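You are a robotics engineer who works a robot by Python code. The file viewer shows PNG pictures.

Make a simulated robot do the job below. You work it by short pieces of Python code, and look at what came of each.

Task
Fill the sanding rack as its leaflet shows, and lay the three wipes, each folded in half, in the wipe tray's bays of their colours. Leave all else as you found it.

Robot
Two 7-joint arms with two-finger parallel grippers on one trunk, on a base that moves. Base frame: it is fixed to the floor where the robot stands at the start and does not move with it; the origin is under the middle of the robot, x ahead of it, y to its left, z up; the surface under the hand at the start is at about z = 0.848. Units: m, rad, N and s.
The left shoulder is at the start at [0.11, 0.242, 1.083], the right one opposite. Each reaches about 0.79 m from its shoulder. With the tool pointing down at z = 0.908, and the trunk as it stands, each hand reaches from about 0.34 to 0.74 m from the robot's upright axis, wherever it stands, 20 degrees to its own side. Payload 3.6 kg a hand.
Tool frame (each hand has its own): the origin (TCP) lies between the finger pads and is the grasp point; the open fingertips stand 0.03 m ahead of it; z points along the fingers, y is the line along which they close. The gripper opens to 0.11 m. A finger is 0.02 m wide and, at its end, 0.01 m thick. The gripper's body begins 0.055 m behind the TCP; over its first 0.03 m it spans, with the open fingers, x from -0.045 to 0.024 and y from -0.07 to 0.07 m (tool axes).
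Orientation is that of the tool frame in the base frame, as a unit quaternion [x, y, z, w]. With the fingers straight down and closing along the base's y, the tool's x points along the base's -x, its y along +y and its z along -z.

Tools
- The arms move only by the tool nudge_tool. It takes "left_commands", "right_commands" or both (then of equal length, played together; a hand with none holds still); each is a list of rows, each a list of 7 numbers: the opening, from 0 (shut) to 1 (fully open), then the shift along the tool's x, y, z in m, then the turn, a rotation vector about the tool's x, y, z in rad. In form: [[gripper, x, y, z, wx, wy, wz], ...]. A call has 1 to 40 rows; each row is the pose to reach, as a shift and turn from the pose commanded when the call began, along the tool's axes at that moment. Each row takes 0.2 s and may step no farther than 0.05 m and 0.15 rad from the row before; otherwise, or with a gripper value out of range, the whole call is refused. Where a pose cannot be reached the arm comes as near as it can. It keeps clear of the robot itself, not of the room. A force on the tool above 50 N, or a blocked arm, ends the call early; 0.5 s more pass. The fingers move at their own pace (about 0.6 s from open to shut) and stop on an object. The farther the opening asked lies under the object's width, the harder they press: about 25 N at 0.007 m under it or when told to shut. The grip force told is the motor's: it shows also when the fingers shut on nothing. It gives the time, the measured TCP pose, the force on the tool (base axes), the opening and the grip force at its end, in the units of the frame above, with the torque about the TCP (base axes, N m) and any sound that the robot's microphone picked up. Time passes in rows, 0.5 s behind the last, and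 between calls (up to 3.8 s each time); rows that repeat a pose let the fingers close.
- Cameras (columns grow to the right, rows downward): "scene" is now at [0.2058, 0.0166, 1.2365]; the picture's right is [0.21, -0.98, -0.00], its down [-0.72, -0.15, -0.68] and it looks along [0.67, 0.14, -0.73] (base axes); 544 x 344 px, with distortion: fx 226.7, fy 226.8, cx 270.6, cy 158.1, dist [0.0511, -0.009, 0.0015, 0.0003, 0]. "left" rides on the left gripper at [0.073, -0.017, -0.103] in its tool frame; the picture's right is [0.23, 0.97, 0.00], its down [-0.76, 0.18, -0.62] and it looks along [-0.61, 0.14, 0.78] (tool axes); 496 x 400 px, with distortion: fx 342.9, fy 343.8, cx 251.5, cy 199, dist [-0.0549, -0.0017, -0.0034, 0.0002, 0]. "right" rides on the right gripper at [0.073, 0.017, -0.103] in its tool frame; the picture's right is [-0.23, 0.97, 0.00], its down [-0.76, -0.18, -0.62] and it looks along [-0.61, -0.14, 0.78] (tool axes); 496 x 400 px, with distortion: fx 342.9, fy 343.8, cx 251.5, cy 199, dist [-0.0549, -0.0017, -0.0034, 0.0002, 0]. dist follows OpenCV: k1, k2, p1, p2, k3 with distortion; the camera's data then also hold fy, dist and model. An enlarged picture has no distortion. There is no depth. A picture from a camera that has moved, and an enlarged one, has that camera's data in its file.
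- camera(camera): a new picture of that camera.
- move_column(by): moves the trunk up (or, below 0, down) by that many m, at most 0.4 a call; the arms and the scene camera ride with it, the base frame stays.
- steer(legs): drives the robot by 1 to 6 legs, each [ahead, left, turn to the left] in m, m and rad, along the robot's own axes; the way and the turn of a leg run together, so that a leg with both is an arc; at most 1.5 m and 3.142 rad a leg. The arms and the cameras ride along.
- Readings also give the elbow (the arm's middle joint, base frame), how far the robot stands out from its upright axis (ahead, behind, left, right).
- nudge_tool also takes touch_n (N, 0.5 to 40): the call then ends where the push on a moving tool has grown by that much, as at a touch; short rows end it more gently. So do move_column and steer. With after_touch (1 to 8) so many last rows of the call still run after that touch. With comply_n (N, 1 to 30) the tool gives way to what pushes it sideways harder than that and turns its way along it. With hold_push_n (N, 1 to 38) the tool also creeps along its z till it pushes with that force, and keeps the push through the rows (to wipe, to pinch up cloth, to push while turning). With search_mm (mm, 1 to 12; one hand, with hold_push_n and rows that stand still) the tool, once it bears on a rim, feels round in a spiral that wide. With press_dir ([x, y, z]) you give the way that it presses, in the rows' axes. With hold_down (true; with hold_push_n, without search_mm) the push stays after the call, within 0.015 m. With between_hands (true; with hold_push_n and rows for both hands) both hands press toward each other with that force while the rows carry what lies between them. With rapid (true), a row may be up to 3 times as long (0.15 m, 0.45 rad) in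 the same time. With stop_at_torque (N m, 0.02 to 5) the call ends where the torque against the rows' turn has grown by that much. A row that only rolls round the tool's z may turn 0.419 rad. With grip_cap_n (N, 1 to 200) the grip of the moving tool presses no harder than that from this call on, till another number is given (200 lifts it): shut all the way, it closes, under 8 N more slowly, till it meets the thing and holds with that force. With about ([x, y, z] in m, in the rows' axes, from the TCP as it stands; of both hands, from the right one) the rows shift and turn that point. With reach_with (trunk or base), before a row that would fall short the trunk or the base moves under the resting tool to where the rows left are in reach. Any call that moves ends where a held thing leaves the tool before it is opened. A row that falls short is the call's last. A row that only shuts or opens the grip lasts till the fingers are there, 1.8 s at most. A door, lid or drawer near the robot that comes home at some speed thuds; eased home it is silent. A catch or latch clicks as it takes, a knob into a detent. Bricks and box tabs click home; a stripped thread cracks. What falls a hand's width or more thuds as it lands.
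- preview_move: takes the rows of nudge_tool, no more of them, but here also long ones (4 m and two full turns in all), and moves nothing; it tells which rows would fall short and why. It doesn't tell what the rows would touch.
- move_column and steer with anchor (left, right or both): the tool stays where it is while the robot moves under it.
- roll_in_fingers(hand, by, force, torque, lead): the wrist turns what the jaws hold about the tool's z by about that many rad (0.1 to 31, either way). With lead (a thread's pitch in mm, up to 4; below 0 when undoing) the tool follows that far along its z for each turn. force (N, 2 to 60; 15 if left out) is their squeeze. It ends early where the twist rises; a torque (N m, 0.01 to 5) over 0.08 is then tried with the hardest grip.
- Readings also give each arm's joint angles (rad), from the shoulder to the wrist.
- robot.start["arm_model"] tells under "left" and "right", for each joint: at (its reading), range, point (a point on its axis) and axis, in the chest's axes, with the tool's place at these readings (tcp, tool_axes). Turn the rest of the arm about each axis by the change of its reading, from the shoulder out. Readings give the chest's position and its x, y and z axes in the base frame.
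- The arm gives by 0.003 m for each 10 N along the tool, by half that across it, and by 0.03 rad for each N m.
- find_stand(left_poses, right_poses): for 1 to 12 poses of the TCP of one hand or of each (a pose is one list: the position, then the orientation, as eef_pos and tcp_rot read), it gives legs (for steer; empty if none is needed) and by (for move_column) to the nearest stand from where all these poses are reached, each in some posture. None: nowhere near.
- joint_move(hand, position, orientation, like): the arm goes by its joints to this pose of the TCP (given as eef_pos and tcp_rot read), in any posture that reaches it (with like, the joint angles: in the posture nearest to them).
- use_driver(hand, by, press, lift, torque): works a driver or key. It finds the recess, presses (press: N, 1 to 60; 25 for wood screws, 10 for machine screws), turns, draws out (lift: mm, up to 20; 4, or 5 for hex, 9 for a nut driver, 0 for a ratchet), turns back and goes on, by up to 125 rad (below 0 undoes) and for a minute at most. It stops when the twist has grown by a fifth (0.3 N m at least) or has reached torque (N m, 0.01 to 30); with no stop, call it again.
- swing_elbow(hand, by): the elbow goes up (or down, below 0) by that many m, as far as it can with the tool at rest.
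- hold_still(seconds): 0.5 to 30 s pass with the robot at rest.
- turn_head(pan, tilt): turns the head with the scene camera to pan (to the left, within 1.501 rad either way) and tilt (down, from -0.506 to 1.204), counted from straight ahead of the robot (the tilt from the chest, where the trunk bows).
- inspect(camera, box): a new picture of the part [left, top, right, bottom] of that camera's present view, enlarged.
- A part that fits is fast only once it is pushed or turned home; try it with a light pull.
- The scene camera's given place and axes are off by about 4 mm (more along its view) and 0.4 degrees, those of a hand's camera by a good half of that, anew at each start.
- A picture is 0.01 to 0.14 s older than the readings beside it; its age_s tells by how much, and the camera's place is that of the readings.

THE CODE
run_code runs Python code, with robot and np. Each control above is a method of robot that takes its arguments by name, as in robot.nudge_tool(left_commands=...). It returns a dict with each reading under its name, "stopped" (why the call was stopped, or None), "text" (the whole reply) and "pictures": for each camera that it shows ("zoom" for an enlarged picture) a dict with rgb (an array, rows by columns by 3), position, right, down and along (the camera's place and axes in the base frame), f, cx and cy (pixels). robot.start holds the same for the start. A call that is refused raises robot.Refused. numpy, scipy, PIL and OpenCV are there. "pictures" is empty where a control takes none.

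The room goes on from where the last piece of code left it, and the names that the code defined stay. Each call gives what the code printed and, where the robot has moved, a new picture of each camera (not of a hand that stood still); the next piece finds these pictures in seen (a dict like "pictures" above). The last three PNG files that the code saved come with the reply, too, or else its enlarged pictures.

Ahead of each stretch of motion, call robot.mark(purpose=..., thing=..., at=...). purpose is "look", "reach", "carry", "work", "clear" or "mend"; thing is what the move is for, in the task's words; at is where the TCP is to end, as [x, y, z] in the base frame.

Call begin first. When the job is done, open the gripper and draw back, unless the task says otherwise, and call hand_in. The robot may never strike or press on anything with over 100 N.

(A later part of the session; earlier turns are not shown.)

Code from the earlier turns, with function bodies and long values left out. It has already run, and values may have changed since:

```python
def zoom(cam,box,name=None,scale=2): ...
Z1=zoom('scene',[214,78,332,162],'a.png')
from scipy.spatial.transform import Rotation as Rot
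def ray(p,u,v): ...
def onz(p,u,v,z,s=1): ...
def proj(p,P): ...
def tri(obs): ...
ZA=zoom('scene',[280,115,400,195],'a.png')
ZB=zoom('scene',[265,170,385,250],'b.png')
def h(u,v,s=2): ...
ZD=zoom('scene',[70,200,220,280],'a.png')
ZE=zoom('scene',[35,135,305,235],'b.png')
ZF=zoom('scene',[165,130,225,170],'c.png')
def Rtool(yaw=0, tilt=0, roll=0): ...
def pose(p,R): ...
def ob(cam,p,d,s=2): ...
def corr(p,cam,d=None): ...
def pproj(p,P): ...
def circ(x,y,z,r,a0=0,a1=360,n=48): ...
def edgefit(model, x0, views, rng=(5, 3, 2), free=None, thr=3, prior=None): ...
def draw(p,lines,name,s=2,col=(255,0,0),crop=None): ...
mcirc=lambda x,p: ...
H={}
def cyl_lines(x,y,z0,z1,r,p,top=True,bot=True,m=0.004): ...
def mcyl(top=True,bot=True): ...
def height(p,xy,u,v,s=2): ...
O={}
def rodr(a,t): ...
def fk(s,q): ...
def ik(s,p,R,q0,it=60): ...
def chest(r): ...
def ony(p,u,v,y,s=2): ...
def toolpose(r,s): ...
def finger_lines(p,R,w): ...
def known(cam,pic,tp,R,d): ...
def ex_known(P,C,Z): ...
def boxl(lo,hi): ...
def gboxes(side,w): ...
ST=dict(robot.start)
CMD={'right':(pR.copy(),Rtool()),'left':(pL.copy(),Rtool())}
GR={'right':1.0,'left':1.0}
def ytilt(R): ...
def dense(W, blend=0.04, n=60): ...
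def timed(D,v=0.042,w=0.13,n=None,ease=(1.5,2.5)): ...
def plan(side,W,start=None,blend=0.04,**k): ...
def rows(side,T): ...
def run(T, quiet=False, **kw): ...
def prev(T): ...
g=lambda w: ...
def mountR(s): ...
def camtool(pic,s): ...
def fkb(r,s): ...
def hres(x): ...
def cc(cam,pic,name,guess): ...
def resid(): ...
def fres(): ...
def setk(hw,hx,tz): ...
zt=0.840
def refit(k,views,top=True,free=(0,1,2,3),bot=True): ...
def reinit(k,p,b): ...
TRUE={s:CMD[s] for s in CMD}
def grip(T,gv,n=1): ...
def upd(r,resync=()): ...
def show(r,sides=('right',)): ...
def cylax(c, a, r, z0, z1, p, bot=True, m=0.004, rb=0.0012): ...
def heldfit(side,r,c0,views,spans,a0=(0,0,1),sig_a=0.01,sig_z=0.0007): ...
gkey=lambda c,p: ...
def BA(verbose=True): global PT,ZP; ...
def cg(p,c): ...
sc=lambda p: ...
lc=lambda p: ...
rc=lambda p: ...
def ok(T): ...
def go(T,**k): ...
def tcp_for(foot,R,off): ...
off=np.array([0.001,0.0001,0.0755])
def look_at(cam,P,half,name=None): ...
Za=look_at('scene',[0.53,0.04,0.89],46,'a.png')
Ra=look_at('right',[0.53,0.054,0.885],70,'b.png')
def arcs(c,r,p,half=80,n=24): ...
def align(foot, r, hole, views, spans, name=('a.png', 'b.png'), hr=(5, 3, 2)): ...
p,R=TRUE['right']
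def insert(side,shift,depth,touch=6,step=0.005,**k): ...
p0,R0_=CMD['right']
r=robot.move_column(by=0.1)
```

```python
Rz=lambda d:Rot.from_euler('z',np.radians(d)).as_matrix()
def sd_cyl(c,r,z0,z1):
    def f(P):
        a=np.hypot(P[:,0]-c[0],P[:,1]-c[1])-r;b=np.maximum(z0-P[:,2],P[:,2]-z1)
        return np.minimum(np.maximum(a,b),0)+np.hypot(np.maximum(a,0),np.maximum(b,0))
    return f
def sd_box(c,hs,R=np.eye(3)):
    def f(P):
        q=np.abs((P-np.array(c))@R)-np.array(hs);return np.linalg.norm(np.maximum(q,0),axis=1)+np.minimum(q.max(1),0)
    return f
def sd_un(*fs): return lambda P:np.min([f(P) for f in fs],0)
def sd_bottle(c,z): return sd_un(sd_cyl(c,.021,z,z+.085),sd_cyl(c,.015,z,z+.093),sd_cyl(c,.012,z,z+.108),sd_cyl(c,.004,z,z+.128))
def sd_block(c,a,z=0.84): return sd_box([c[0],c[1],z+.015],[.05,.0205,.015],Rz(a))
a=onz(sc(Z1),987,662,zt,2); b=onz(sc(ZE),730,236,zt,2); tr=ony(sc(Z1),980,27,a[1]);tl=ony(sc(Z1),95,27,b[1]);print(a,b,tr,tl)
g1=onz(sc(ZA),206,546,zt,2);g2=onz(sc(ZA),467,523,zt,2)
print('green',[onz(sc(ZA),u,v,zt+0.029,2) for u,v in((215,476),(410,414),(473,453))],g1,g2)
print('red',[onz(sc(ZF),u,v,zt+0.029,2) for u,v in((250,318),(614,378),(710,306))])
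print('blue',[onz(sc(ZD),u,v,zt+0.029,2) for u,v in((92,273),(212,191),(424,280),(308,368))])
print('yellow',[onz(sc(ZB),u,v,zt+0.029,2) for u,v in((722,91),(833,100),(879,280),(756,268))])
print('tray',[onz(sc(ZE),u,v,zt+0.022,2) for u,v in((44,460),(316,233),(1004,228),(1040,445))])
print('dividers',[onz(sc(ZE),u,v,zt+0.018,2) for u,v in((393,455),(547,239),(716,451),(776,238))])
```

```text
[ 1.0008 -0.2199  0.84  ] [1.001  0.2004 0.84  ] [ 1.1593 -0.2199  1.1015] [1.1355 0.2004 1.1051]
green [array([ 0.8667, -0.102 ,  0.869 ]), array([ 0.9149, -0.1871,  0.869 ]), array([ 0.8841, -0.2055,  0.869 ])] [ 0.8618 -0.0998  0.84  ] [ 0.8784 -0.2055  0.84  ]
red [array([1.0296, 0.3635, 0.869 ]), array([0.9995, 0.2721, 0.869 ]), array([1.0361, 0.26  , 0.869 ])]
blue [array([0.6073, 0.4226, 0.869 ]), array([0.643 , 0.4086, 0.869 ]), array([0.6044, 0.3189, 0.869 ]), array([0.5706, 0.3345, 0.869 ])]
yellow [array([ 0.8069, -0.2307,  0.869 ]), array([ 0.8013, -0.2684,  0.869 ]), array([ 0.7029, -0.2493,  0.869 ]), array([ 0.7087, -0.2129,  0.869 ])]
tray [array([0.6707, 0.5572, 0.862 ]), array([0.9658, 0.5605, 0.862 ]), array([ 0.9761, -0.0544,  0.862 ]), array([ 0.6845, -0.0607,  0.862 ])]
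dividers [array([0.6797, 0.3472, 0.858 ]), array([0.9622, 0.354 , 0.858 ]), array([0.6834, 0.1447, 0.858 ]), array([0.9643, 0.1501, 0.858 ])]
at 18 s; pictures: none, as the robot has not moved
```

```python
BL=dict(green=((0.872,-0.153),-60.5),red=((1.033,0.312),71.8),blue=((0.606,0.371),67),yellow=((0.755,-0.240),-10.6))
lean=np.radians(29);Rl=Rot.from_euler('y',lean).as_matrix()
SC=dict(table=sd_box([0.73,0,0.82],[0.447,2,0.02]),
 leaflet=sd_box(np.array([1.0,-0.01,0.84])+Rl@[0.004,0,0.155],[0.004,0.21,0.155],Rl),
 tray=sd_box([0.825,0.251,0.851],[0.15,0.312,0.011],Rz(1)),
 deck=sd_box([0.386,-0.109,0.8515],[0.074,0.189,0.0115],Rz(1.1)),top=sd_box([0.522,-0.068,0.858],[0.061,0.152,0.0185],Rz(1.1)),
 post=sd_cyl((0.527,-0.258),0.0114,0.84,0.935),small=sd_cyl(H['h1'],.011,.847,.938),
 mid=sd_cyl(O['mid'],.015,.84,.93),big=sd_cyl(O['big'],.019,.84,.93),soap=sd_bottle(O['soap'],.84),water=sd_bottle(O['water'],.84),
 teal=sd_cyl(PT['teal'],.029,.84,.859),pink=sd_cyl(PT['pink'],.029,.84,.855),orange=sd_cyl(PT['orange'],.029,.84,.865),
 **{k:sd_block(*v) for k,v in BL.items()})
_gp={}
def gpts(side,w):
    key=(side,round(w,3))
    if key not in _gp:
        cy=0.017 if side=='right' else -0.017
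        B=gboxes(side,w)[:5]+[([-.045,-.058,-.105],[.028,.058,-.085]),([-.04,-.04,-.135],[.04,.04,-.105]),([.058,cy-.024,-.133],[.098,cy+.024,-.09])];P=[]
        for lo,hi in B:
            ax=[np.linspace(l,h_,max(2,int((h_-l)/0.007)+2)) for l,h_ in zip(lo,hi)];G=np.stack(np.meshgrid(*ax,indexing='ij'),-1).reshape(-1,3)
            P.append(G[((np.abs(G-lo)<1e-9)|(np.abs(G-hi)<1e-9)).any(1)])
        _gp[key]=np.vstack(P)
    return _gp[key]
def clear(side,p,R,w,skip=(),arm=None,extra=None):
    P=gpts(side,w)@R.T+p;d={k:f(P).min() for k,f in SC.items() if k not in skip}
    A=np.array([p-R[:,2]*t for t in(0.16,0.19)]);rad=[0.05,0.058]
    if arm is not None:
        for (a,b,r0,r1) in((arm[5],arm[3],0.045,0.06),(arm[3],arm[1],0.065,0.065)):
            t=np.linspace(0,1,10)[:,None];A=np.vstack([A,a+(b-a)*t]);rad+=list(r0+(r1-r0)*t[:,0])
    for k in d: d[k]=min(d[k],(SC[k](A)-rad).min())
    if extra is not None:
        for k in d: d[k]=min(d[k],SC[k](extra).min())
    return [(k,round(float(v)*1000)) for k,v in sorted(d.items(),key=lambda kv:kv[1])[:3]]
def chest_at(st):
    x,y,phi,by=st;pit=np.interp(by,[-0.2,0,0.1,0.24,1],[0.5,0.254,0.148,0,0])
    R=Rz(phi)@Rot.from_euler('y',pit).as_matrix();return np.array([x,y,1.0873+by])+Rz(phi)@[0.36*np.sin(pit),0,0],R
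def ikb(side,st,p,R,q0):
    cp,cR=chest_at(st);q,e=ik(side,cR.T@(np.array(p)-cp),cR.T@R,q0);return q,e,cp+fk(side,q)[2]@cR.T
def track(side,st,T,q0,skip=(),verbose=True):
    q=np.array(q0);worst=0;cl={}
    for p,R,gv in T:
        q,e,A=ikb(side,st,p,R,q);worst=max(worst,e)
        for k,v in clear(side,p,R,gv*0.11,skip,A): cl[k]=min(cl.get(k,999),v)
    cl=sorted(cl.items(),key=lambda kv:kv[1])[:3]
    if verbose: print('  err',round(worst,4),'q',q.round(2),'elbow',A[3].round(2),cl)
    return q,worst,cl
def emul(side,st,T):
    # preview a path as from another stand (same trunk height), starting from the arm's present posture
    x,y,hd=ST['robot x, y, heading'];M=Rz(np.degrees(hd)-st[2])
    TT=[(M@(np.array(p)-[st[0],st[1],0])+[x,y,0],M@R,gv) for p,R,gv in T]
    return robot.preview_move(**{side+'_commands':rows(side,TT)})['text']
def ride(side,st):
    x,y,hd=ST['robot x, y, heading'];M=Rz(st[2]-np.degrees(hd));p,R=CMD[side]
    return (M@(p-[x,y,0])+[st[0],st[1],0],M@R,GR[side])
def at(c,z,R,ahead=0.0): return np.array([c[0],c[1],z])-R[:,2]*ahead
q0=ST['right_joint angles']
for st in ((0.10,0,30,0.1),(0.13,0.0,25,0.1),(0.13,0.05,35,0.1)):
  for th in (30,42):
    print(st,th)
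    R1_=Rtool(5,th);pk=at(O['mid'],0.912,R1_,0.008);s0=ride('right',st)
    T1=plan('right',[(pk+[-0.04,0,0.1],R1_,g(.06)),(pk,R1_)],start=s0);q1,_,_=track('right',st,T1,q0,('mid',))
    for ps in (40,70,100):
        R2_=Rtool(ps,th);pl=at(H['h2'],0.92,R2_,0.008)
        T2=plan('right',[(pk+[-0.01,0,0.14],R1_,g(.03)),(pl+[0,0,0.12],R2_),(pl,R2_)],start=(pk,R1_,g(.03)));print(' ',ps,end='');track('right',st,T2,q1,('mid',))
```

```text
(0.1, 0, 30, 0.1) 30
  err 0.0001 q [ 1.68  0.78 -2.    0.69 -1.67  0.89 -2.96] elbow [ 0.59 -0.23  1.16] [('big', 38), ('soap', 45), ('leaflet', 46)]
  40  err 0.0378 q [ 2.17  0.85 -2.54  2.48 -2.8   1.13 -1.7 ] elbow [ 0.57 -0.26  1.26] [('small', 12), ('top', 19), ('big', 48)]
  70  err 0.0167 q [ 2.19  1.14 -2.54  2.48 -2.56  0.83 -2.45] elbow [ 0.54 -0.34  1.23] [('top', 19), ('small', 21), ('big', 48)]
  100  err 0.0714 q [ 2.17  1.07 -2.54  2.41 -2.28  0.64 -2.97] elbow [ 0.55 -0.33  1.23] [('top', 19), ('small', 24), ('big', 47)]
(0.1, 0, 30, 0.1) 42
  err 0.0001 q [ 1.74  0.9  -2.13  0.99 -2.01  0.62 -2.42] elbow [ 0.58 -0.26  1.17] [('soap', 22), ('big', 28), ('leaflet', 46)]
  40  err 0.0658 q [ 2.2   0.96 -2.54  2.48 -2.83  1.07 -1.76] elbow [ 0.56 -0.3   1.25] [('small', 11), ('top', 20), ('soap', 27)]
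  70  err 0.0309 q [ 2.06  1.32 -2.51  2.48 -2.83  0.66 -2.35] elbow [ 0.52 -0.38  1.19] [('small', 18), ('top', 20), ('soap', 27)]
  100  err 0.0753 q [ 2.08  1.22 -2.54  2.38 -2.33  0.4  -2.97] elbow [ 0.53 -0.36  1.21] [('top', 20), ('small', 22), ('soap', 27)]
(0.13, 0.0, 25, 0.1) 30
  err 0.0002 q [ 1.71  0.74 -2.02  0.85 -1.79  0.89 -2.81] elbow [ 0.6  -0.26  1.17] [('big', 38), ('soap', 45), ('leaflet', 46)]
  40  err 0.0401 q [ 2.18  0.59 -2.54  2.48 -2.81  1.11 -1.49] elbow [ 0.59 -0.23  1.28] [('small', 12), ('top', 19), ('big', 48)]
  70  err 0.0226 q [ 2.18  0.9  -2.54  2.48 -2.64  0.77 -2.21] elbow [ 0.57 -0.32  1.26] [('top', 19), ('small', 21), ('big', 48)]
  100  err 0.0545 q [ 2.19  0.92 -2.54  2.4  -2.19  0.55 -2.97] elbow [ 0.57 -0.32  1.25] [('top', 19), ('small', 24), ('big', 47)]
(0.13, 0.0, 25, 0.1) 42
  err 0.0002 q [ 1.75  0.83 -2.12  1.09 -2.15  0.67 -2.29] elbow [ 0.6  -0.28  1.18] [('soap', 22), ('big', 28), ('leaflet', 46)]
  40  err 0.0687 q [ 2.22  0.57 -2.54  2.48 -2.83  1.11 -1.46] elbow [ 0.59 -0.22  1.3 ] [('small', 11), ('top', 20), ('soap', 27)]
  70  err 0.0394 q [ 1.75  1.2  -2.18  2.48 -2.83  0.75 -2.4 ] elbow [ 0.54 -0.39  1.17] [('small', 18), ('top', 20), ('soap', 27)]
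  100  err 0.1507 q [ 2.1   1.07 -2.54  2.39 -2.26  0.34 -2.97] elbow [ 0.56 -0.36  1.22] [('top', 20), ('small', 22), ('soap', 27)]
(0.13, 0.05, 35, 0.1) 30
  err 0.0002 q [ 1.89  1.15 -2.25  1.1  -1.76  0.79 -2.77] elbow [ 0.61 -0.25  1.19] [('big', 38), ('soap', 45), ('leaflet', 46)]
  40  err 0.0939 q [ 2.12  1.38 -2.54  2.48 -2.68  1.08 -2.19] elbow [ 0.57 -0.31  1.19] [('small', 12), ('top', 19), ('big', 48)]
  70  err 0.1017 q [-0.36  2.09 -0.29  2.48 -2.78  0.31 -2.05] elbow [ 0.56 -0.28  1.3 ] [('top', 19), ('small', 21), ('big', 48)]
  100  err 0.0738 q [-0.36  2.27 -0.33  2.48 -2.83  0.02 -2.21] elbow [ 0.56 -0.24  1.34] [('top', 19), ('small', 24), ('big', 47)]
(0.13, 0.05, 35, 0.1) 42
  err 0.0002 q [ 1.97  1.22 -2.39  1.29 -2.17  0.57 -2.24] elbow [ 0.6  -0.27  1.2 ] [('soap', 22), ('big', 28), ('leaflet', 46)]
  40  err 0.1198 q [ 2.01  1.79 -2.54  2.48 -2.83  0.72 -2.36] elbow [ 0.47 -0.38  1.15] [('small', 11), ('top', 20), ('soap', 27)]
  70  err 0.1378 q [ 1.13  1.76 -1.73  2.48 -2.51  0.35 -2.77] elbow [ 0.48 -0.38  1.2 ] [('small', 18), ('top', 20), ('soap', 27)]
  100  err 0.0438 q [-0.17  2.05 -0.54  2.46 -2.81 -0.09 -2.37] elbow [ 0.54 -0.3   1.3 ] [('top', 20), ('small', 22), ('soap', 27)]
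at 18 s; pictures: none, as the robot has not moved
```

```python
def chain(side,segs,q0,verbose=True):
    q=q0
    for st,T,skip in segs:
        q,e,cl=track(side,st,T,q,skip,verbose)
    return q
def shift(s,a,b):
    M=Rz(b[2]-a[2]);return (M@(s[0]-[a[0],a[1],0])+[b[0],b[1],b[3]-a[3]],M@s[1],s[2])
for stp,stq in (((0.12,0,30,0.1),(0.0,0,30,0.1)),((0.12,0,30,0.1),(0.02,0,20,0.1))):
  for th in (35,):
    print(stp,stq,th)
    R1_=Rtool(5,th);pk=at(O['mid'],0.912,R1_,0.008);s0=ride('right',stp)
    T1=plan('right',[(pk+[-0.04,0,0.1],R1_,g(.06)),(pk,R1_)],start=s0);q1,_,_=track('right',stp,T1,q0,('mid',))
    print(emul('right',stp,T1))
    for ps in (25,45,65):
        R2_=Rtool(ps,th);pl=at(H['h2'],0.92,R2_,0.008)
        T2=plan('right',[(pk+[-0.01,0,0.14],R1_,g(.03))],start=(pk,R1_,g(.03)));q2,_,_=track('right',stp,T2,q1,('mid',),False)
        T3=plan('right',[(pl+[0,0,0.12],R2_),(pl,R2_)],start=shift(T2[-1],stp,stq));print(' ',ps,end='');q3,_,_=track('right',stq,T3,q2,('mid',))
        print('    ',emul('right',stq,T3))
        if ps==45: q45=q3;e45=T3[-1]
    SC2=SC['mid'];SC['mid']=sd_cyl(H['h2'],.015,.847,.938)
    for tb in (45,52):
        R3_=Rtool(-5,tb);pb=at(O['big'],0.912,R3_,0.008)
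        T4=plan('right',[(e45[0]+[0,0,0.1],e45[1],g(.06)),(pb+[-0.03,0,0.1],R3_,g(.07)),(pb,R3_)],start=e45);print(' big',tb,end='');q4,_,_=track('right',stq,T4,q45,('big','mid'))
        for ps in (30,50,70):
            R4_=Rtool(ps,tb);pl=at(H['h3'],0.92,R4_,0.008)
            T5=plan('right',[(pb+[-0.01,0,0.1],R3_,g(.04)),(pl+[0,0,0.1],R4_),(pl,R4_)],start=T4[-1]);print('  ',ps,end='');track('right',stq,T5,q4,('big',))
    SC['mid']=SC2
```

```text
(0.12, 0, 30, 0.1) (0.0, 0, 30, 0.1) 35
  err 0.0002 q [ 1.77  0.92 -2.12  1.02 -1.9   0.76 -2.58] elbow [ 0.6  -0.27  1.18] [('big', 33), ('soap', 35), ('leaflet', 45)]
every row is in reach
  25  err 0.0007 q [ 2.18  0.9  -2.54  2.32 -2.83  1.17 -1.6 ] elbow [ 0.47 -0.28  1.26] [('small', 13), ('top', 20), ('table', 56)]
     every row is in reach
  45  err 0.0002 q [ 2.    1.17 -2.3   2.29 -2.7   0.98 -2.17] elbow [ 0.45 -0.34  1.21] [('small', 12), ('top', 20), ('table', 56)]
     every row is in reach
  65  err 0.0592 q [ 2.19  1.17 -2.52  2.2  -2.31  0.61 -2.61] elbow [ 0.44 -0.35  1.23] [('small', 17), ('top', 20), ('table', 56)]
     every row is in reach
 big 45  err 0.0002 q [ 1.64  0.91 -2.12  0.66 -1.69  0.51 -2.65] elbow [ 0.48 -0.27  1.15] [('small', 10), ('green', 26), ('soap', 28)]
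   30  err 0.0332 q [ 2.24  1.45 -2.54  2.39 -2.83  1.   -2.11] elbow [ 0.39 -0.41  1.19] [('mid', 13), ('top', 21), ('green', 38)]
   50  err 0.0002 q [ 2.17  1.55 -2.54  2.34 -2.78  0.69 -2.37] elbow [ 0.37 -0.43  1.17] [('mid', 14), ('top', 21), ('green', 38)]
   70  err 0.0161 q [-0.36  1.83 -0.12  2.19 -1.99  0.17 -2.97] elbow [ 0.39 -0.4   1.24] [('top', 21), ('mid', 23), ('green', 38)]
 big 52  err 0.0001 q [ 1.67  0.96 -2.22  0.8  -2.11  0.38 -2.11] elbow [ 0.48 -0.28  1.16] [('small', 10), ('yellow', 25), ('soap', 28)]
   30  err 0.0582 q [ 2.3   1.72 -2.54  2.48 -2.83  0.98 -2.33] elbow [ 0.33 -0.45  1.15] [('mid', 13), ('top', 22), ('yellow', 39)]
   50  err 0.0115 q [ 2.15  1.64 -2.54  2.33 -2.83  0.55 -2.34] elbow [ 0.34 -0.44  1.16] [('mid', 13), ('top', 22), ('yellow', 39)]
   70  err 0.0002 q [-0.26  1.75 -0.24  2.18 -2.02  0.04 -2.97] elbow [ 0.38 -0.42  1.22] [('top', 22), ('mid', 22), ('yellow', 39)]
(0.12, 0, 30, 0.1) (0.02, 0, 20, 0.1) 35
  err 0.0002 q [ 1.77  0.92 -2.12  1.02 -1.9   0.76 -2.58] elbow [ 0.6  -0.27  1.18] [('big', 33), ('soap', 35), ('leaflet', 45)]
every row is in reach
  25  err 0.0001 q [ 1.95  0.73 -2.23  2.23 -2.79  1.26 -1.75] elbow [ 0.47 -0.3   1.22] [('small', 13), ('top', 20), ('table', 56)]
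     every row is in reach
  45  err 0.0001 q [ 1.91  0.88 -2.18  2.21 -2.66  0.97 -2.13] elbow [ 0.45 -0.34  1.21] [('small', 12), ('top', 20), ('table', 56)]
     every row is in reach
  65  err 0.0002 q [ 1.9   0.96 -2.16  2.12 -2.28  0.7  -2.69] elbow [ 0.44 -0.36  1.21] [('small', 17), ('top', 20), ('table', 56)]
     every row is in reach
 big 45  err 0.0002 q [ 1.57  0.63 -1.97  0.5  -1.72  0.58 -2.77] elbow [ 0.47 -0.27  1.13] [('small', 10), ('green', 26), ('soap', 28)]
   30  err 0.0341 q [ 1.36  1.23 -1.58  2.32 -2.83  1.19 -2.3 ] elbow [ 0.38 -0.43  1.14] [('mid', 13), ('top', 21), ('green', 38)]
   50  err 0.0002 q [ 1.82  1.24 -2.18  2.29 -2.83  0.71 -2.24] elbow [ 0.39 -0.43  1.18] [('mid', 14), ('top', 21), ('green', 38)]
   70  err 0.0183 q [ 2.12  1.18 -2.51  2.15 -2.06  0.28 -2.94] elbow [ 0.39 -0.42  1.22] [('top', 21), ('mid', 23), ('green', 38)]
 big 52  err 0.0002 q [ 1.6   0.71 -2.06  0.68 -2.09  0.45 -2.26] elbow [ 0.47 -0.29  1.14] [('small', 10), ('yellow', 25), ('soap', 28)]
   30  err 0.0966 q [-0.12  1.   -0.03  2.39 -2.83  1.26 -2.86] elbow [ 0.24 -0.45  1.01] [('mid', 13), ('top', 22), ('yellow', 39)]
   50  err 0.0002 q [ 0.66  1.28 -0.96  2.3  -2.83  0.77 -2.58] elbow [ 0.34 -0.45  1.09] [('mid', 13), ('top', 22), ('yellow', 39)]
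   70  err 0.0148 q [ 2.    1.25 -2.43  2.14 -2.14  0.15 -2.89] elbow [ 0.38 -0.44  1.2 ] [('top', 22), ('mid', 22), ('yellow', 39)]
at 18 s; pictures: scene
```

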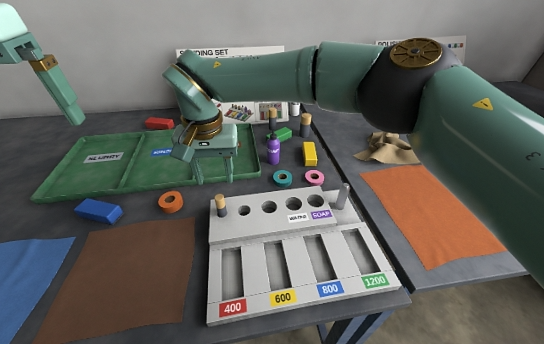

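```python
def stand():
    cp,cR=chest(ST);hd=np.arctan2(cR[1,1]*0-cR[0,1],cR[1,1]);pit=np.arcsin(-cR[2,0])
    b=cp[:2]-0.359*np.sin(pit)*np.array([np.cos(hd),np.sin(hd)]);x,y,h_=ST['robot x, y, heading']
    return np.array([(b[0]+x)/2,(b[1]+y)/2,np.degrees(hd),cp[2]-1.0873])
def leg_to(x,y,phi):
    s=stand();d=Rz(-s[2])[:2,:2]@(np.array([x,y])-s[:2]);th=np.radians(phi-s[2])
    if abs(th)>1e-3:
        V=np.array([[np.sin(th),-(1-np.cos(th))],[1-np.cos(th),np.sin(th)]])/th;d=np.linalg.solve(V,d)
    return [float(d[0]),float(d[1]),float(th)]
def drive(x,y,phi,anchor=None,**k):
    lg=leg_to(x,y,phi);kw=dict(anchor=anchor) if anchor else {}
    r=robot.steer(legs=[lg],**kw,**k);upd(r,resync=('left','right'));show(r,('left','right'));print('leg',np.round(lg,3),'stand',stand(),r['robot x, y, heading'],r['stands out']);return r
print(stand())
robot.mark(purpose='reach',thing='middle dowel',at=[0.952,-0.141,0.918])
r=drive(0.12,0.0,30,'right')
```

```text
[-0.0016 -0.0011  0.      0.1016]
t 23.1 stopped: None
  left [0.4056 0.4738 1.2135] err mm [0. 0. 0.] rot [-0.  0.  0.] yaw/tilt [30.4  0.6] F [0.6, -0.5, 0.7] T [0.03, -0.01, -0.03] w 0.1101 gf 0.1 q [2.519, 0.761, -2.03, 1.587, 2.826, -2.082, 1.442]
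  right [0.5307 0.0513 1.0222] err mm [0. 0. 0.] rot [-0. -0. -0.] yaw/tilt [-5.   0.2] F [-0.2, 0.7, -1.0] T [-0.03, -0.01, 0.01] w 0.052 gf 0.0 q [2.138, 0.74, -1.943, 2.218, -1.838, 1.578, -1.606]
leg [ 0.119 -0.031  0.524] stand [ 0.1222  0.0011 29.8287  0.1006] [0.122, 0.0014, 0.526] [0.531, 0.302, 0.514, 0.503]
at 23 s; pictures: scene, left
```

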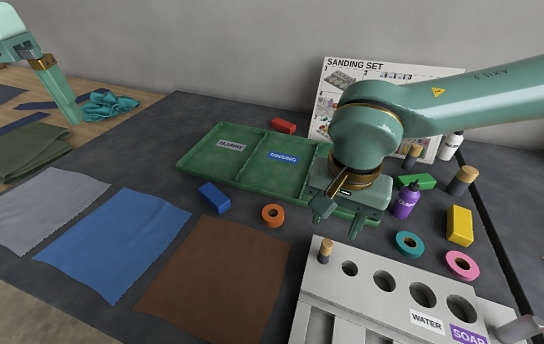

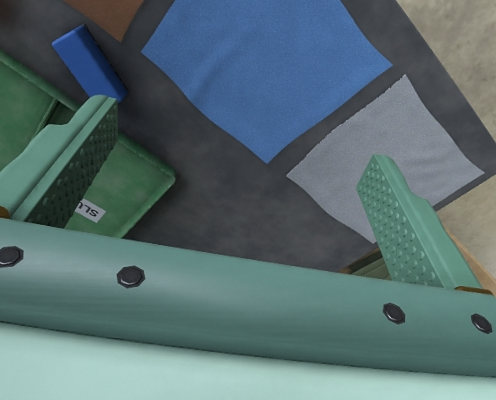

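```python
Zh=zoom('scene',[330,235,500,343]);q=sc(Zh)
for k in('h2','h3','h4','h5'):
    x,e=edgefit(mcirc,H[k],[q],free=[0,1],rng=(10,6,3,2));print(k,((x-H[k])*1000).round(1),round(e,2))
Zf=zoom('scene',[385,115,525,205],'a.png');q=sc(Zf)
for k in('mid','big'): refit(k,[q],True,(0,1));print('   was',O[k])
refit('water',[q],False,(0,1));print('   was',O['water'])
Zr=zoom('scene',[240,100,330,157],'b.png')
```

```text
h2 [0.3 0.3 0.  0. ] 0.01
h3 [0.4 0.1 0.  0. ] 0.03
h4 [0.3 0.  0.  0. ] 0.27
h5 [ 0.2 -0.2  0.   0. ] 0.5
mid [ 0.9567 -0.141   0.015   0.0883  0.84  ] 0.25
   was [ 0.9569 -0.141   0.015   0.0883  0.84  ]
big [ 0.8886 -0.2575  0.0189  0.0885  0.84  ] 0.25
   was [ 0.8895 -0.2578  0.0189  0.0885  0.84  ]
water [ 1.0642 -0.2592  0.0212  0.0802  0.84  ] 0.24
   was [ 1.0653 -0.2595  0.0212  0.0802  0.84  ]
at 23 s; pictures: a.png, b.png
```

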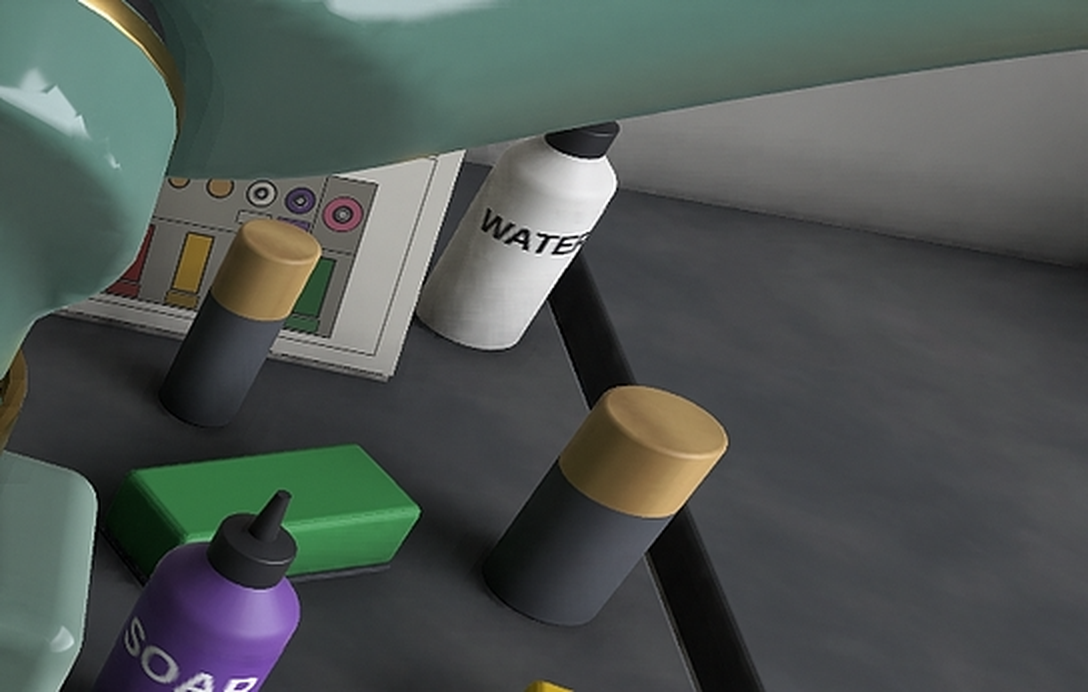

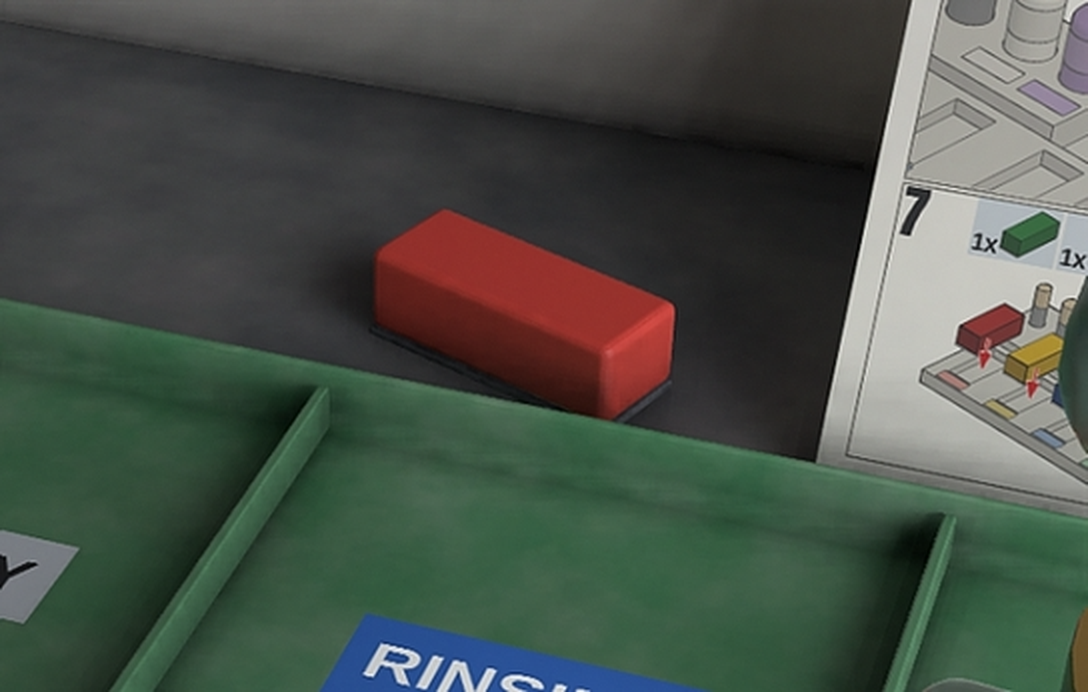

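```python
O['mid'][:2]=[0.9568,-0.141];O['big'][:2]=[0.889,-0.2576];O['water'][:2]=[1.0646,-0.2593]
def check(side,T,skip=(),extra=None):
    st=stand();q=np.array(ST[side+'_joint angles']);cl={};worst=0
    for p,R,gv in T:
        q,e,A=ikb(side,st,p,R,q);worst=max(worst,e)
        for k,v in clear(side,p,R,max(gv*0.11,extra[1] if extra else 0),skip,A,None if extra is None else extra[0]@R.T+p): cl[k]=min(cl.get(k,999),v)
    print(side,'rows',len(T),'ikerr',round(worst,4),'q',q.round(2),sorted(cl.items(),key=lambda kv:kv[1])[:4]);return min(cl.values())
R1_=Rtool(5,35);pk=at(O['mid'],0.913,R1_,0.008)
T=plan('right',[([0.72,-0.07,1.06],Rtool(0,18),g(.06),0.1),(pk+[-0.035,0,0.075],R1_,g(.06),0.05),(pk,R1_)])
check('right',T,('mid',));check('right',T)
r=go({'right':T})
Rb=look_at('right',[0.957,-0.141,0.89],120,'a.png')
```

```text
right rows 15 ikerr 0.0001 q [ 1.77  0.92 -2.12  1.04 -1.91  0.76 -2.57] [('big', 34), ('soap', 35), ('leaflet', 46), ('small', 57)]
right rows 15 ikerr 0.0001 q [ 1.77  0.92 -2.12  1.04 -1.91  0.76 -2.57] [('mid', 14), ('big', 34), ('soap', 35), ('small', 57)]
t 26.8 stopped: None
  right [ 0.9539 -0.1397  0.9203] err mm [1.6 1.7 0.8] rot [-3.  1. -2.] yaw/tilt [ 4.9 34.9] F [0.5, 0.7, -0.3] T [0.03, 0.0, 0.02] w 0.0602 gf 0.1 q [1.737, 0.925, -2.037, 1.025, -1.958, 0.803, -2.604]
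  * right joints allow a turn about the tool's z of [5.934, -0.349]
at 27 s; pictures: scene, right, a.png
```

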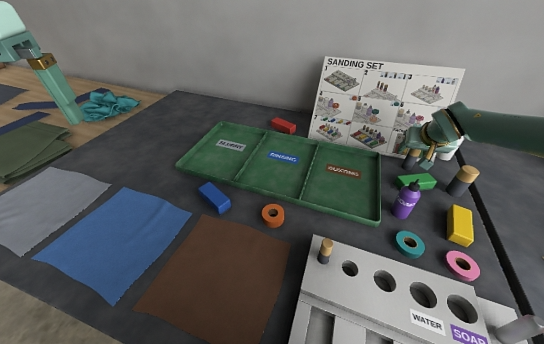

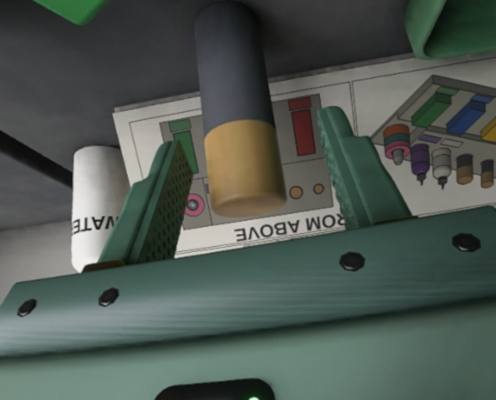

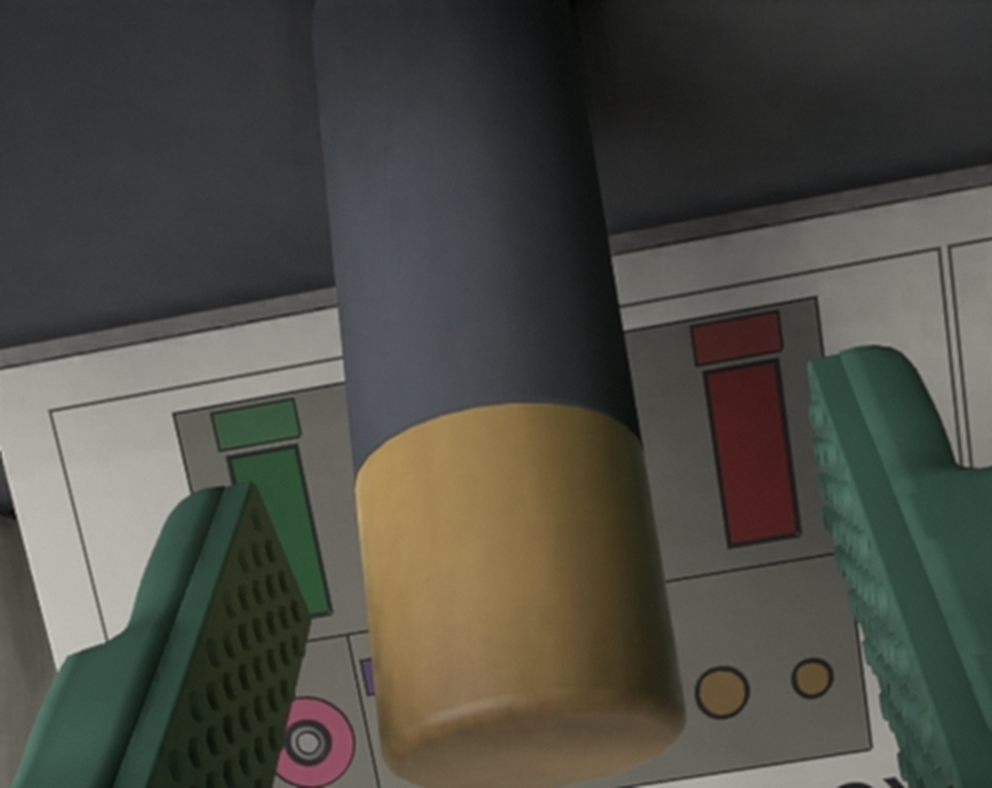

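```python
def intool(side,c,r,view,span,z=0.84,bot=True):
    x,e=edgefit(lambda x,p:cylax(np.array([x[0],x[1],z]),np.array([0,0,1.]),r,*span,p,bot),c[:2],[view],rng=(14,8,4,2))
    p,R=TRUE[side];return x,R.T@(np.r_[x,z]-p),e
Rb=zoom('right',[100,0,380,225])
x,o,e=intool('right',O['mid'],0.015,rc(Rb),(0.005,0.08));print(x,o,e)
p0,R0_=CMD['right'];p1=p0+R0_[:,1]*o[1]
T=[(p1,R0_,g(0.05)),(p1,R0_,0.0)] if abs(o[1])>0.001 else [(p0,R0_,0.0)]
r=go({'right':T})
Rb=zoom('right',[100,0,380,225],'a.png')
x,off,e=intool('right',O['mid'],0.015,rc(Rb),(0.005,0.05));print(x,off,e)
p,R=TRUE['right'];print('by scene',R.T@(np.r_[O['mid'][:2],0.84]-p))
```

```text
[ 0.9577 -0.1419] [ 0.043  -0.0023  0.068 ] 0.24787499172280675
t 27.7 stopped: None
  right [ 0.9521 -0.1427  0.9206] err mm [-0.3  1.   1. ] rot [-1. -1. -1.] yaw/tilt [ 4.9 35. ] F [-0.4, -0.4, -0.4] T [-0.02, -0.01, 0.02] w 0.029 gf 25.6 q [1.737, 0.932, -2.037, 1.031, -1.962, 0.798, -2.597]
  * right joints allow a turn about the tool's z of [5.934, -0.349]
[ 0.9577 -0.1423] [0.0417 0.     0.0692] 0.24084117867155835
by scene [0.0423 0.0014 0.0687]
at 28 s; pictures: scene, right, a.png
```

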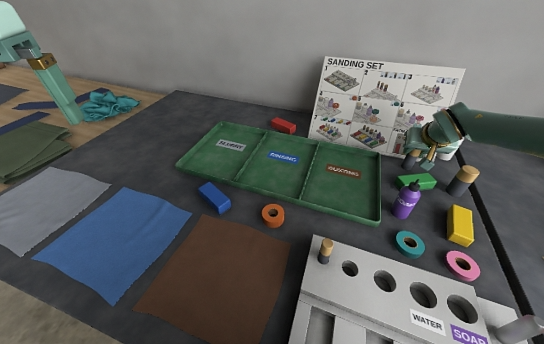

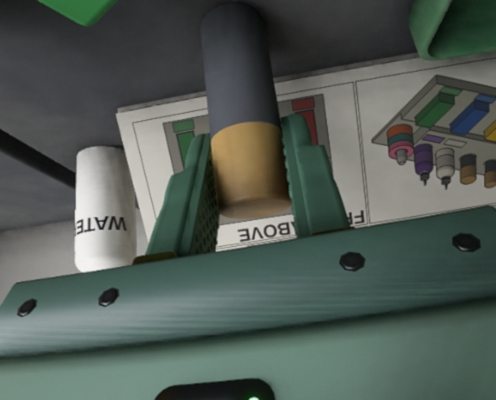

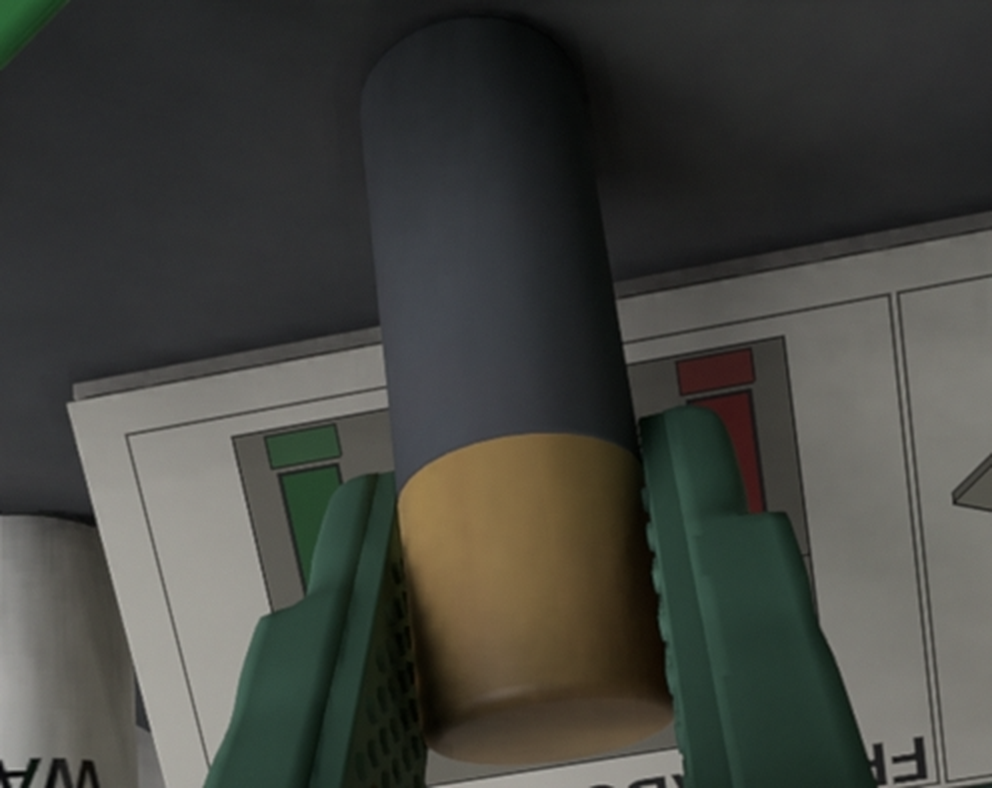

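```python
def cylpts(off,R,r,hh):
    a=R.T@np.array([0,0,1.]);e1=np.cross(a,[0,1,0]);e1/=np.linalg.norm(e1);e2=np.cross(a,e1)
    return np.array([off+a*z+r*(np.cos(t)*e1+np.sin(t)*e2) for z in np.linspace(0,hh,6) for t in np.linspace(0,6.28,12)])
off=np.array([0.042,0,0.069]);EX=(cylpts(off,R1_,.015,.09),0.03)
SA=(0.02,0.0,25,0.1);s=stand()
R2_=Rtool(42,35);hov=tcp_for([H['h2'][0],H['h2'][1],0.8805],R2_,off)
mid_=shift((hov+[0.07,-0.03,0.06],Rtool(30,35),0.0),SA,s);print(hov,mid_[0])
p0=CMD['right'][0]
T=plan('right',[(p0+[-0.01,0,0.09],R1_,0,0.06),(mid_[0],mid_[1],0)])
check('right',T[1:],('mid',),EX)
T2=plan('right',[(hov+[0,0,0.04],R2_,0,0.03),(hov,R2_,0)],start=shift(T[-1],s,SA));print(emul('right',SA,T2))
robot.mark(purpose='carry',thing='middle dowel',at=list(hov-[0,0,0.033]))
r=go({'right':T})
r=drive(*SA[:3])
```

```text
[ 0.528  -0.004   0.9611] [0.7003 0.0164 1.0213]
right rows 10 ikerr 0.0001 q [ 2.15  1.1  -2.1   2.17 -2.39  1.2  -2.32] [('green', 43), ('soap', 47), ('table', 49), ('leaflet', 53)]
every row is in reach
t 30.3 stopped: None
  right [0.701  0.0162 1.0228] err mm [ 0.6 -0.2  1.5] rot [ 2. -1.  2.] yaw/tilt [34.9 35.1] F [-0.2, -1.0, -0.9] T [-0.02, -0.01, 0.01] w 0.0289 gf 25.4 q [2.155, 1.093, -2.121, 2.169, -2.389, 1.189, -2.314]
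  * right joints allow a turn about the tool's z of [5.934, -0.873]
t 31.6 stopped: None
  left [0.3448 0.447  1.2122] err mm [0. 0. 0.] rot [ 0.  0. -0.] yaw/tilt [25.6  0.5] F [0.2, -0.1, 0.7] T [0.0, -0.01, 0.01] w 0.1101 gf 0.0 q [2.515, 0.763, -2.03, 1.588, 2.824, -2.08, 1.442]
  right [ 0.5994 -0.0331  1.0213] err mm [0. 0. 0.] rot [ 0. -0.  0.] yaw/tilt [30.3 35.1] F [-0.5, 0.7, 0.4] T [0.04, 0.04, 0.02] w 0.0289 gf 24.9 q [2.155, 1.093, -2.121, 2.169, -2.388, 1.189, -2.316]
leg [-0.091  0.045 -0.084] stand [ 0.0195 -0.0016 25.0609  0.1016] [0.0185, -0.003, 0.437] [0.539, 0.31, 0.514, 0.581]
at 32 s; pictures: scene, right, left
```

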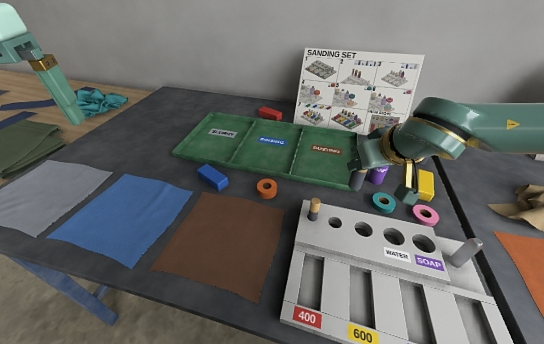

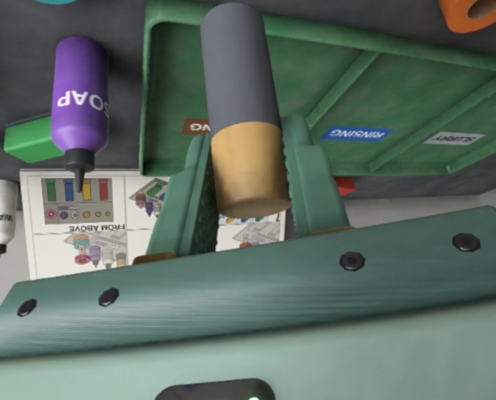

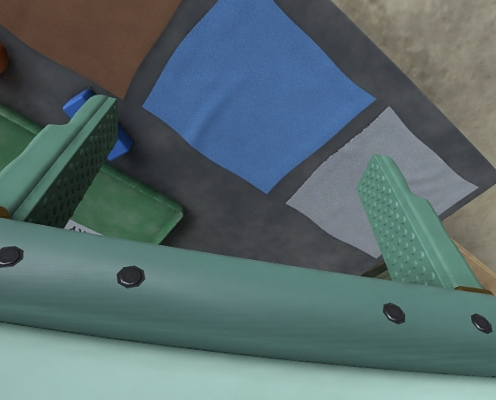

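```python
T=plan('right',[(hov+[0,0,0.04],R2_,0,0.03),(hov,R2_,0)],v=0.035,ease=(1.5,3))
check('right',T,('mid',),EX)
r=go({'right':T})
Za=look_at('scene',[0.532,-0.02,0.89],46);Ra=zoom('right',[120,0,360,190])
p,R=TRUE['right'];F=p+R@off;print('foot by arm',F,H['h2'])
x=align(F,0.015,H['h2'],[sc(Za)],[(0.003,0.035)])
draw(rc(Ra),cylax(F,np.array([0,0,1.]),.015,0.003,0.04,rc(Ra))+[circ(*H[k]) for k in H],'b.png')
```

```text
right rows 6 ikerr 0.0001 q [ 1.99  1.04 -2.16  2.33 -2.64  1.11 -2.16] [('top', 4), ('small', 13), ('table', 40)]
t 33.2 stopped: None
  right [ 0.5279 -0.0045  0.9608] err mm [-0.1 -0.5 -0.3] rot [-3.  3. -1.] yaw/tilt [41.9 34.8] F [-0.5, -0.5, -0.2] T [0.0, -0.01, 0.01] w 0.0289 gf 25.1 q [1.981, 1.045, -2.149, 2.33, -2.637, 1.124, -2.176]
  * right joints allow a turn about the tool's z of [5.76, -1.047]
foot by arm [ 0.5315 -0.0012  0.8802] [ 0.5318 -0.0005  0.876   0.0161]
  view: foot [ 0.53   -0.0002] hole [ 0.5314 -0.0002] diff mm [1.3 0.1] slope [-0.75  0.13] 0.25 0.21
  shift mm [1.3 0.1] foot z 0.8802
at 33 s; pictures: scene, right, a.png, b.png
```

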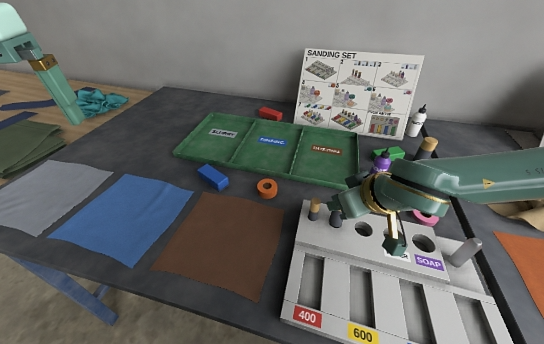

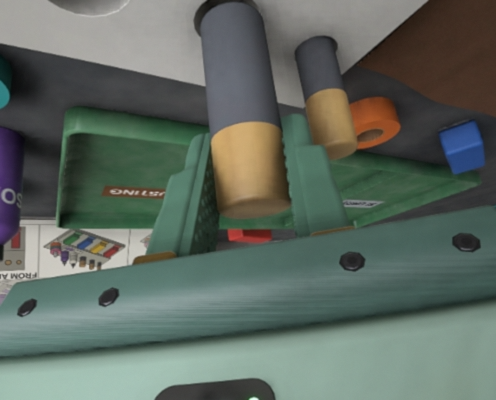

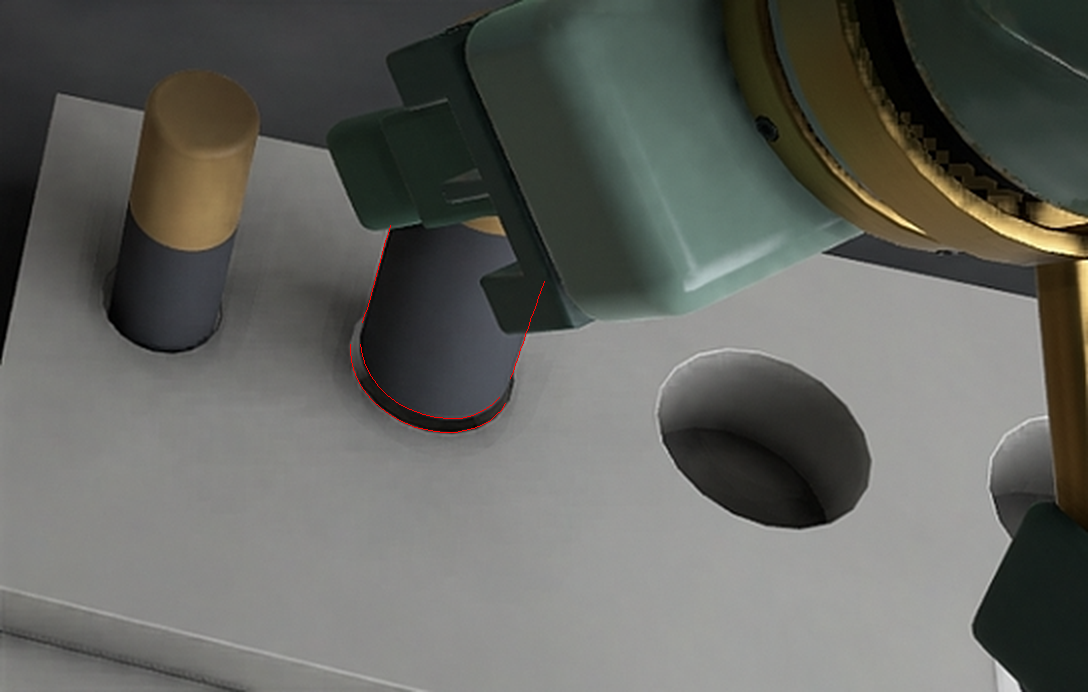

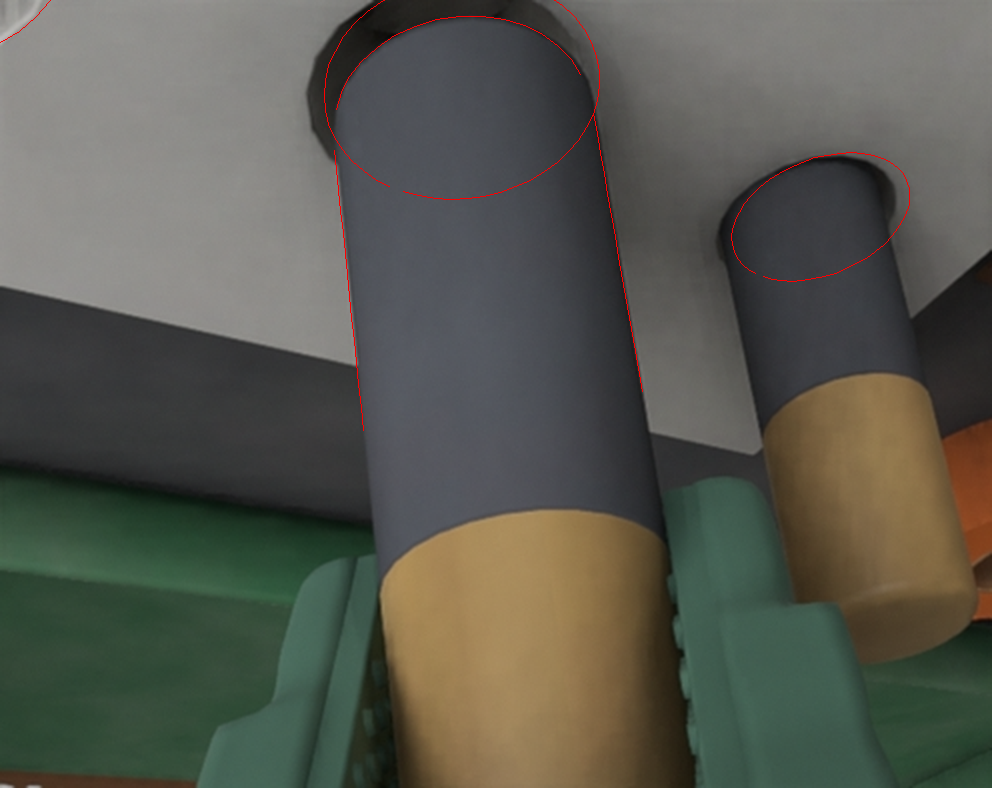

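```python
x=align(F,0.015,H['h2'],[sc(Za),rc(Ra)],[(0.003,0.02),(0.003,0.04)],name=(None,None))
assert np.linalg.norm(x[:2])<0.003
r=insert('right',x,0.036)
print(TRUE['right'][0]+TRUE['right'][1]@off)
```

```text
view: foot [ 0.53   -0.0002] hole [ 0.5314 -0.0002] diff mm [1.4 0. ] slope [-0.75  0.13] 0.25 0.21
  view: foot [ 0.5315 -0.0011] hole [ 0.5314 -0.0018] diff mm [-0.1 -0.7] slope [-0.86 -0.58] 0.27 0.8
  shift mm [ 1.4 -0.1] foot z 0.8811
t 35.8 stopped: stopped in row 9 (right hand): the force on the tool changed by as much as was asked; the commanded pose now lies on the row's line, as far along as the tool got
  right [ 0.5293 -0.0013  0.9292] err mm [0. 0. 0.] rot [ 0. -0. -0.] yaw/tilt [41.9 34.9] F [1.0, 0.1, -0.6] T [-0.01, -0.13, -0.04] w 0.0289 gf 24.8 q [1.881, 1.023, -2.159, 2.293, -2.751, 1.091, -2.112]
  * right joints allow a turn about the tool's z of [5.585, -1.222]
  * stopped in row 9 (right hand) the force on the tool changed by as much as was asked; the commanded pose now lies on the row's line, as far along as the tool got
[0.5331 0.0019 0.8486]
at 36 s; pictures: scene, right
```

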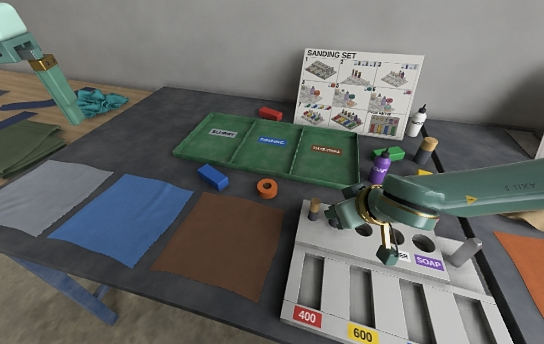

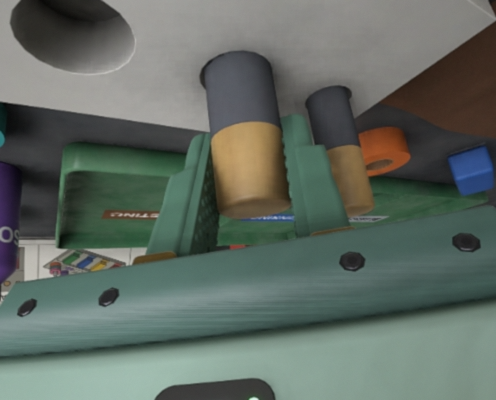

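```python
SC['mid']=sd_cyl(H['h2'],.015,.847,.938)
p0,R0_=CMD['right']
for tb,ps in ((40,45),(43,48),(46,52)):
    R3_=Rtool(-8,tb);pb=at(O['big'],0.913,R3_,0.008)
    T4=[(p0,R0_,g(.044))]+plan('right',[(p0+[-0.01,-0.01,0.075],R0_,g(.046),0.04),([0.70,-0.16,1.04],Rtool(10,tb),g(.066),0.08),(pb+[-0.04,0.005,0.06],R3_,g(.066),0.04),(pb,R3_)],start=(p0,R0_,g(.044)))
    check('right',T4);print(ok({'right':T4}))
    R4_=Rtool(ps,tb);pl=at(H['h3'],0.921,R4_,0.008)
    T5=plan('right',[(pb+[-0.02,0,0.11],R3_,g(.04)),(pl+[0,0,0.1],R4_),(pl,R4_)],start=T4[-1])
    check('right',T4+T5,('big','mid'));print(ok({'right':T4+T5}),len(T4+T5))
```

```text
right rows 17 ikerr 0.0001 q [ 1.6   0.78 -1.97  0.59 -1.79  0.71 -2.72] [('small', 4), ('mid', 6), ('big', 14), ('top', 22)]
True
right rows 33 ikerr 0.0002 q [ 1.96  1.32 -2.31  2.36 -2.82  0.88 -2.21] [('small', 4), ('top', 21), ('green', 28), ('soap', 40)]
True 33
right rows 17 ikerr 0.0002 q [ 1.62  0.81 -2.01  0.69 -1.9   0.64 -2.55] [('small', 4), ('mid', 6), ('big', 14), ('top', 22)]
True
right rows 33 ikerr 0.0002 q [ 1.74  1.38 -2.1   2.36 -2.83  0.81 -2.3 ] [('small', 4), ('top', 22), ('green', 28), ('soap', 40)]
True 33
right rows 17 ikerr 0.0001 q [ 1.63  0.84 -2.04  0.76 -2.02  0.59 -2.38] [('small', 4), ('mid', 6), ('big', 14), ('top', 22)]
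True
right rows 33 ikerr 0.0002 q [ 1.72  1.42 -2.1   2.34 -2.83  0.68 -2.32] [('small', 4), ('top', 22), ('green', 29), ('soap', 40)]
True 33
at 36 s; pictures: scene
```

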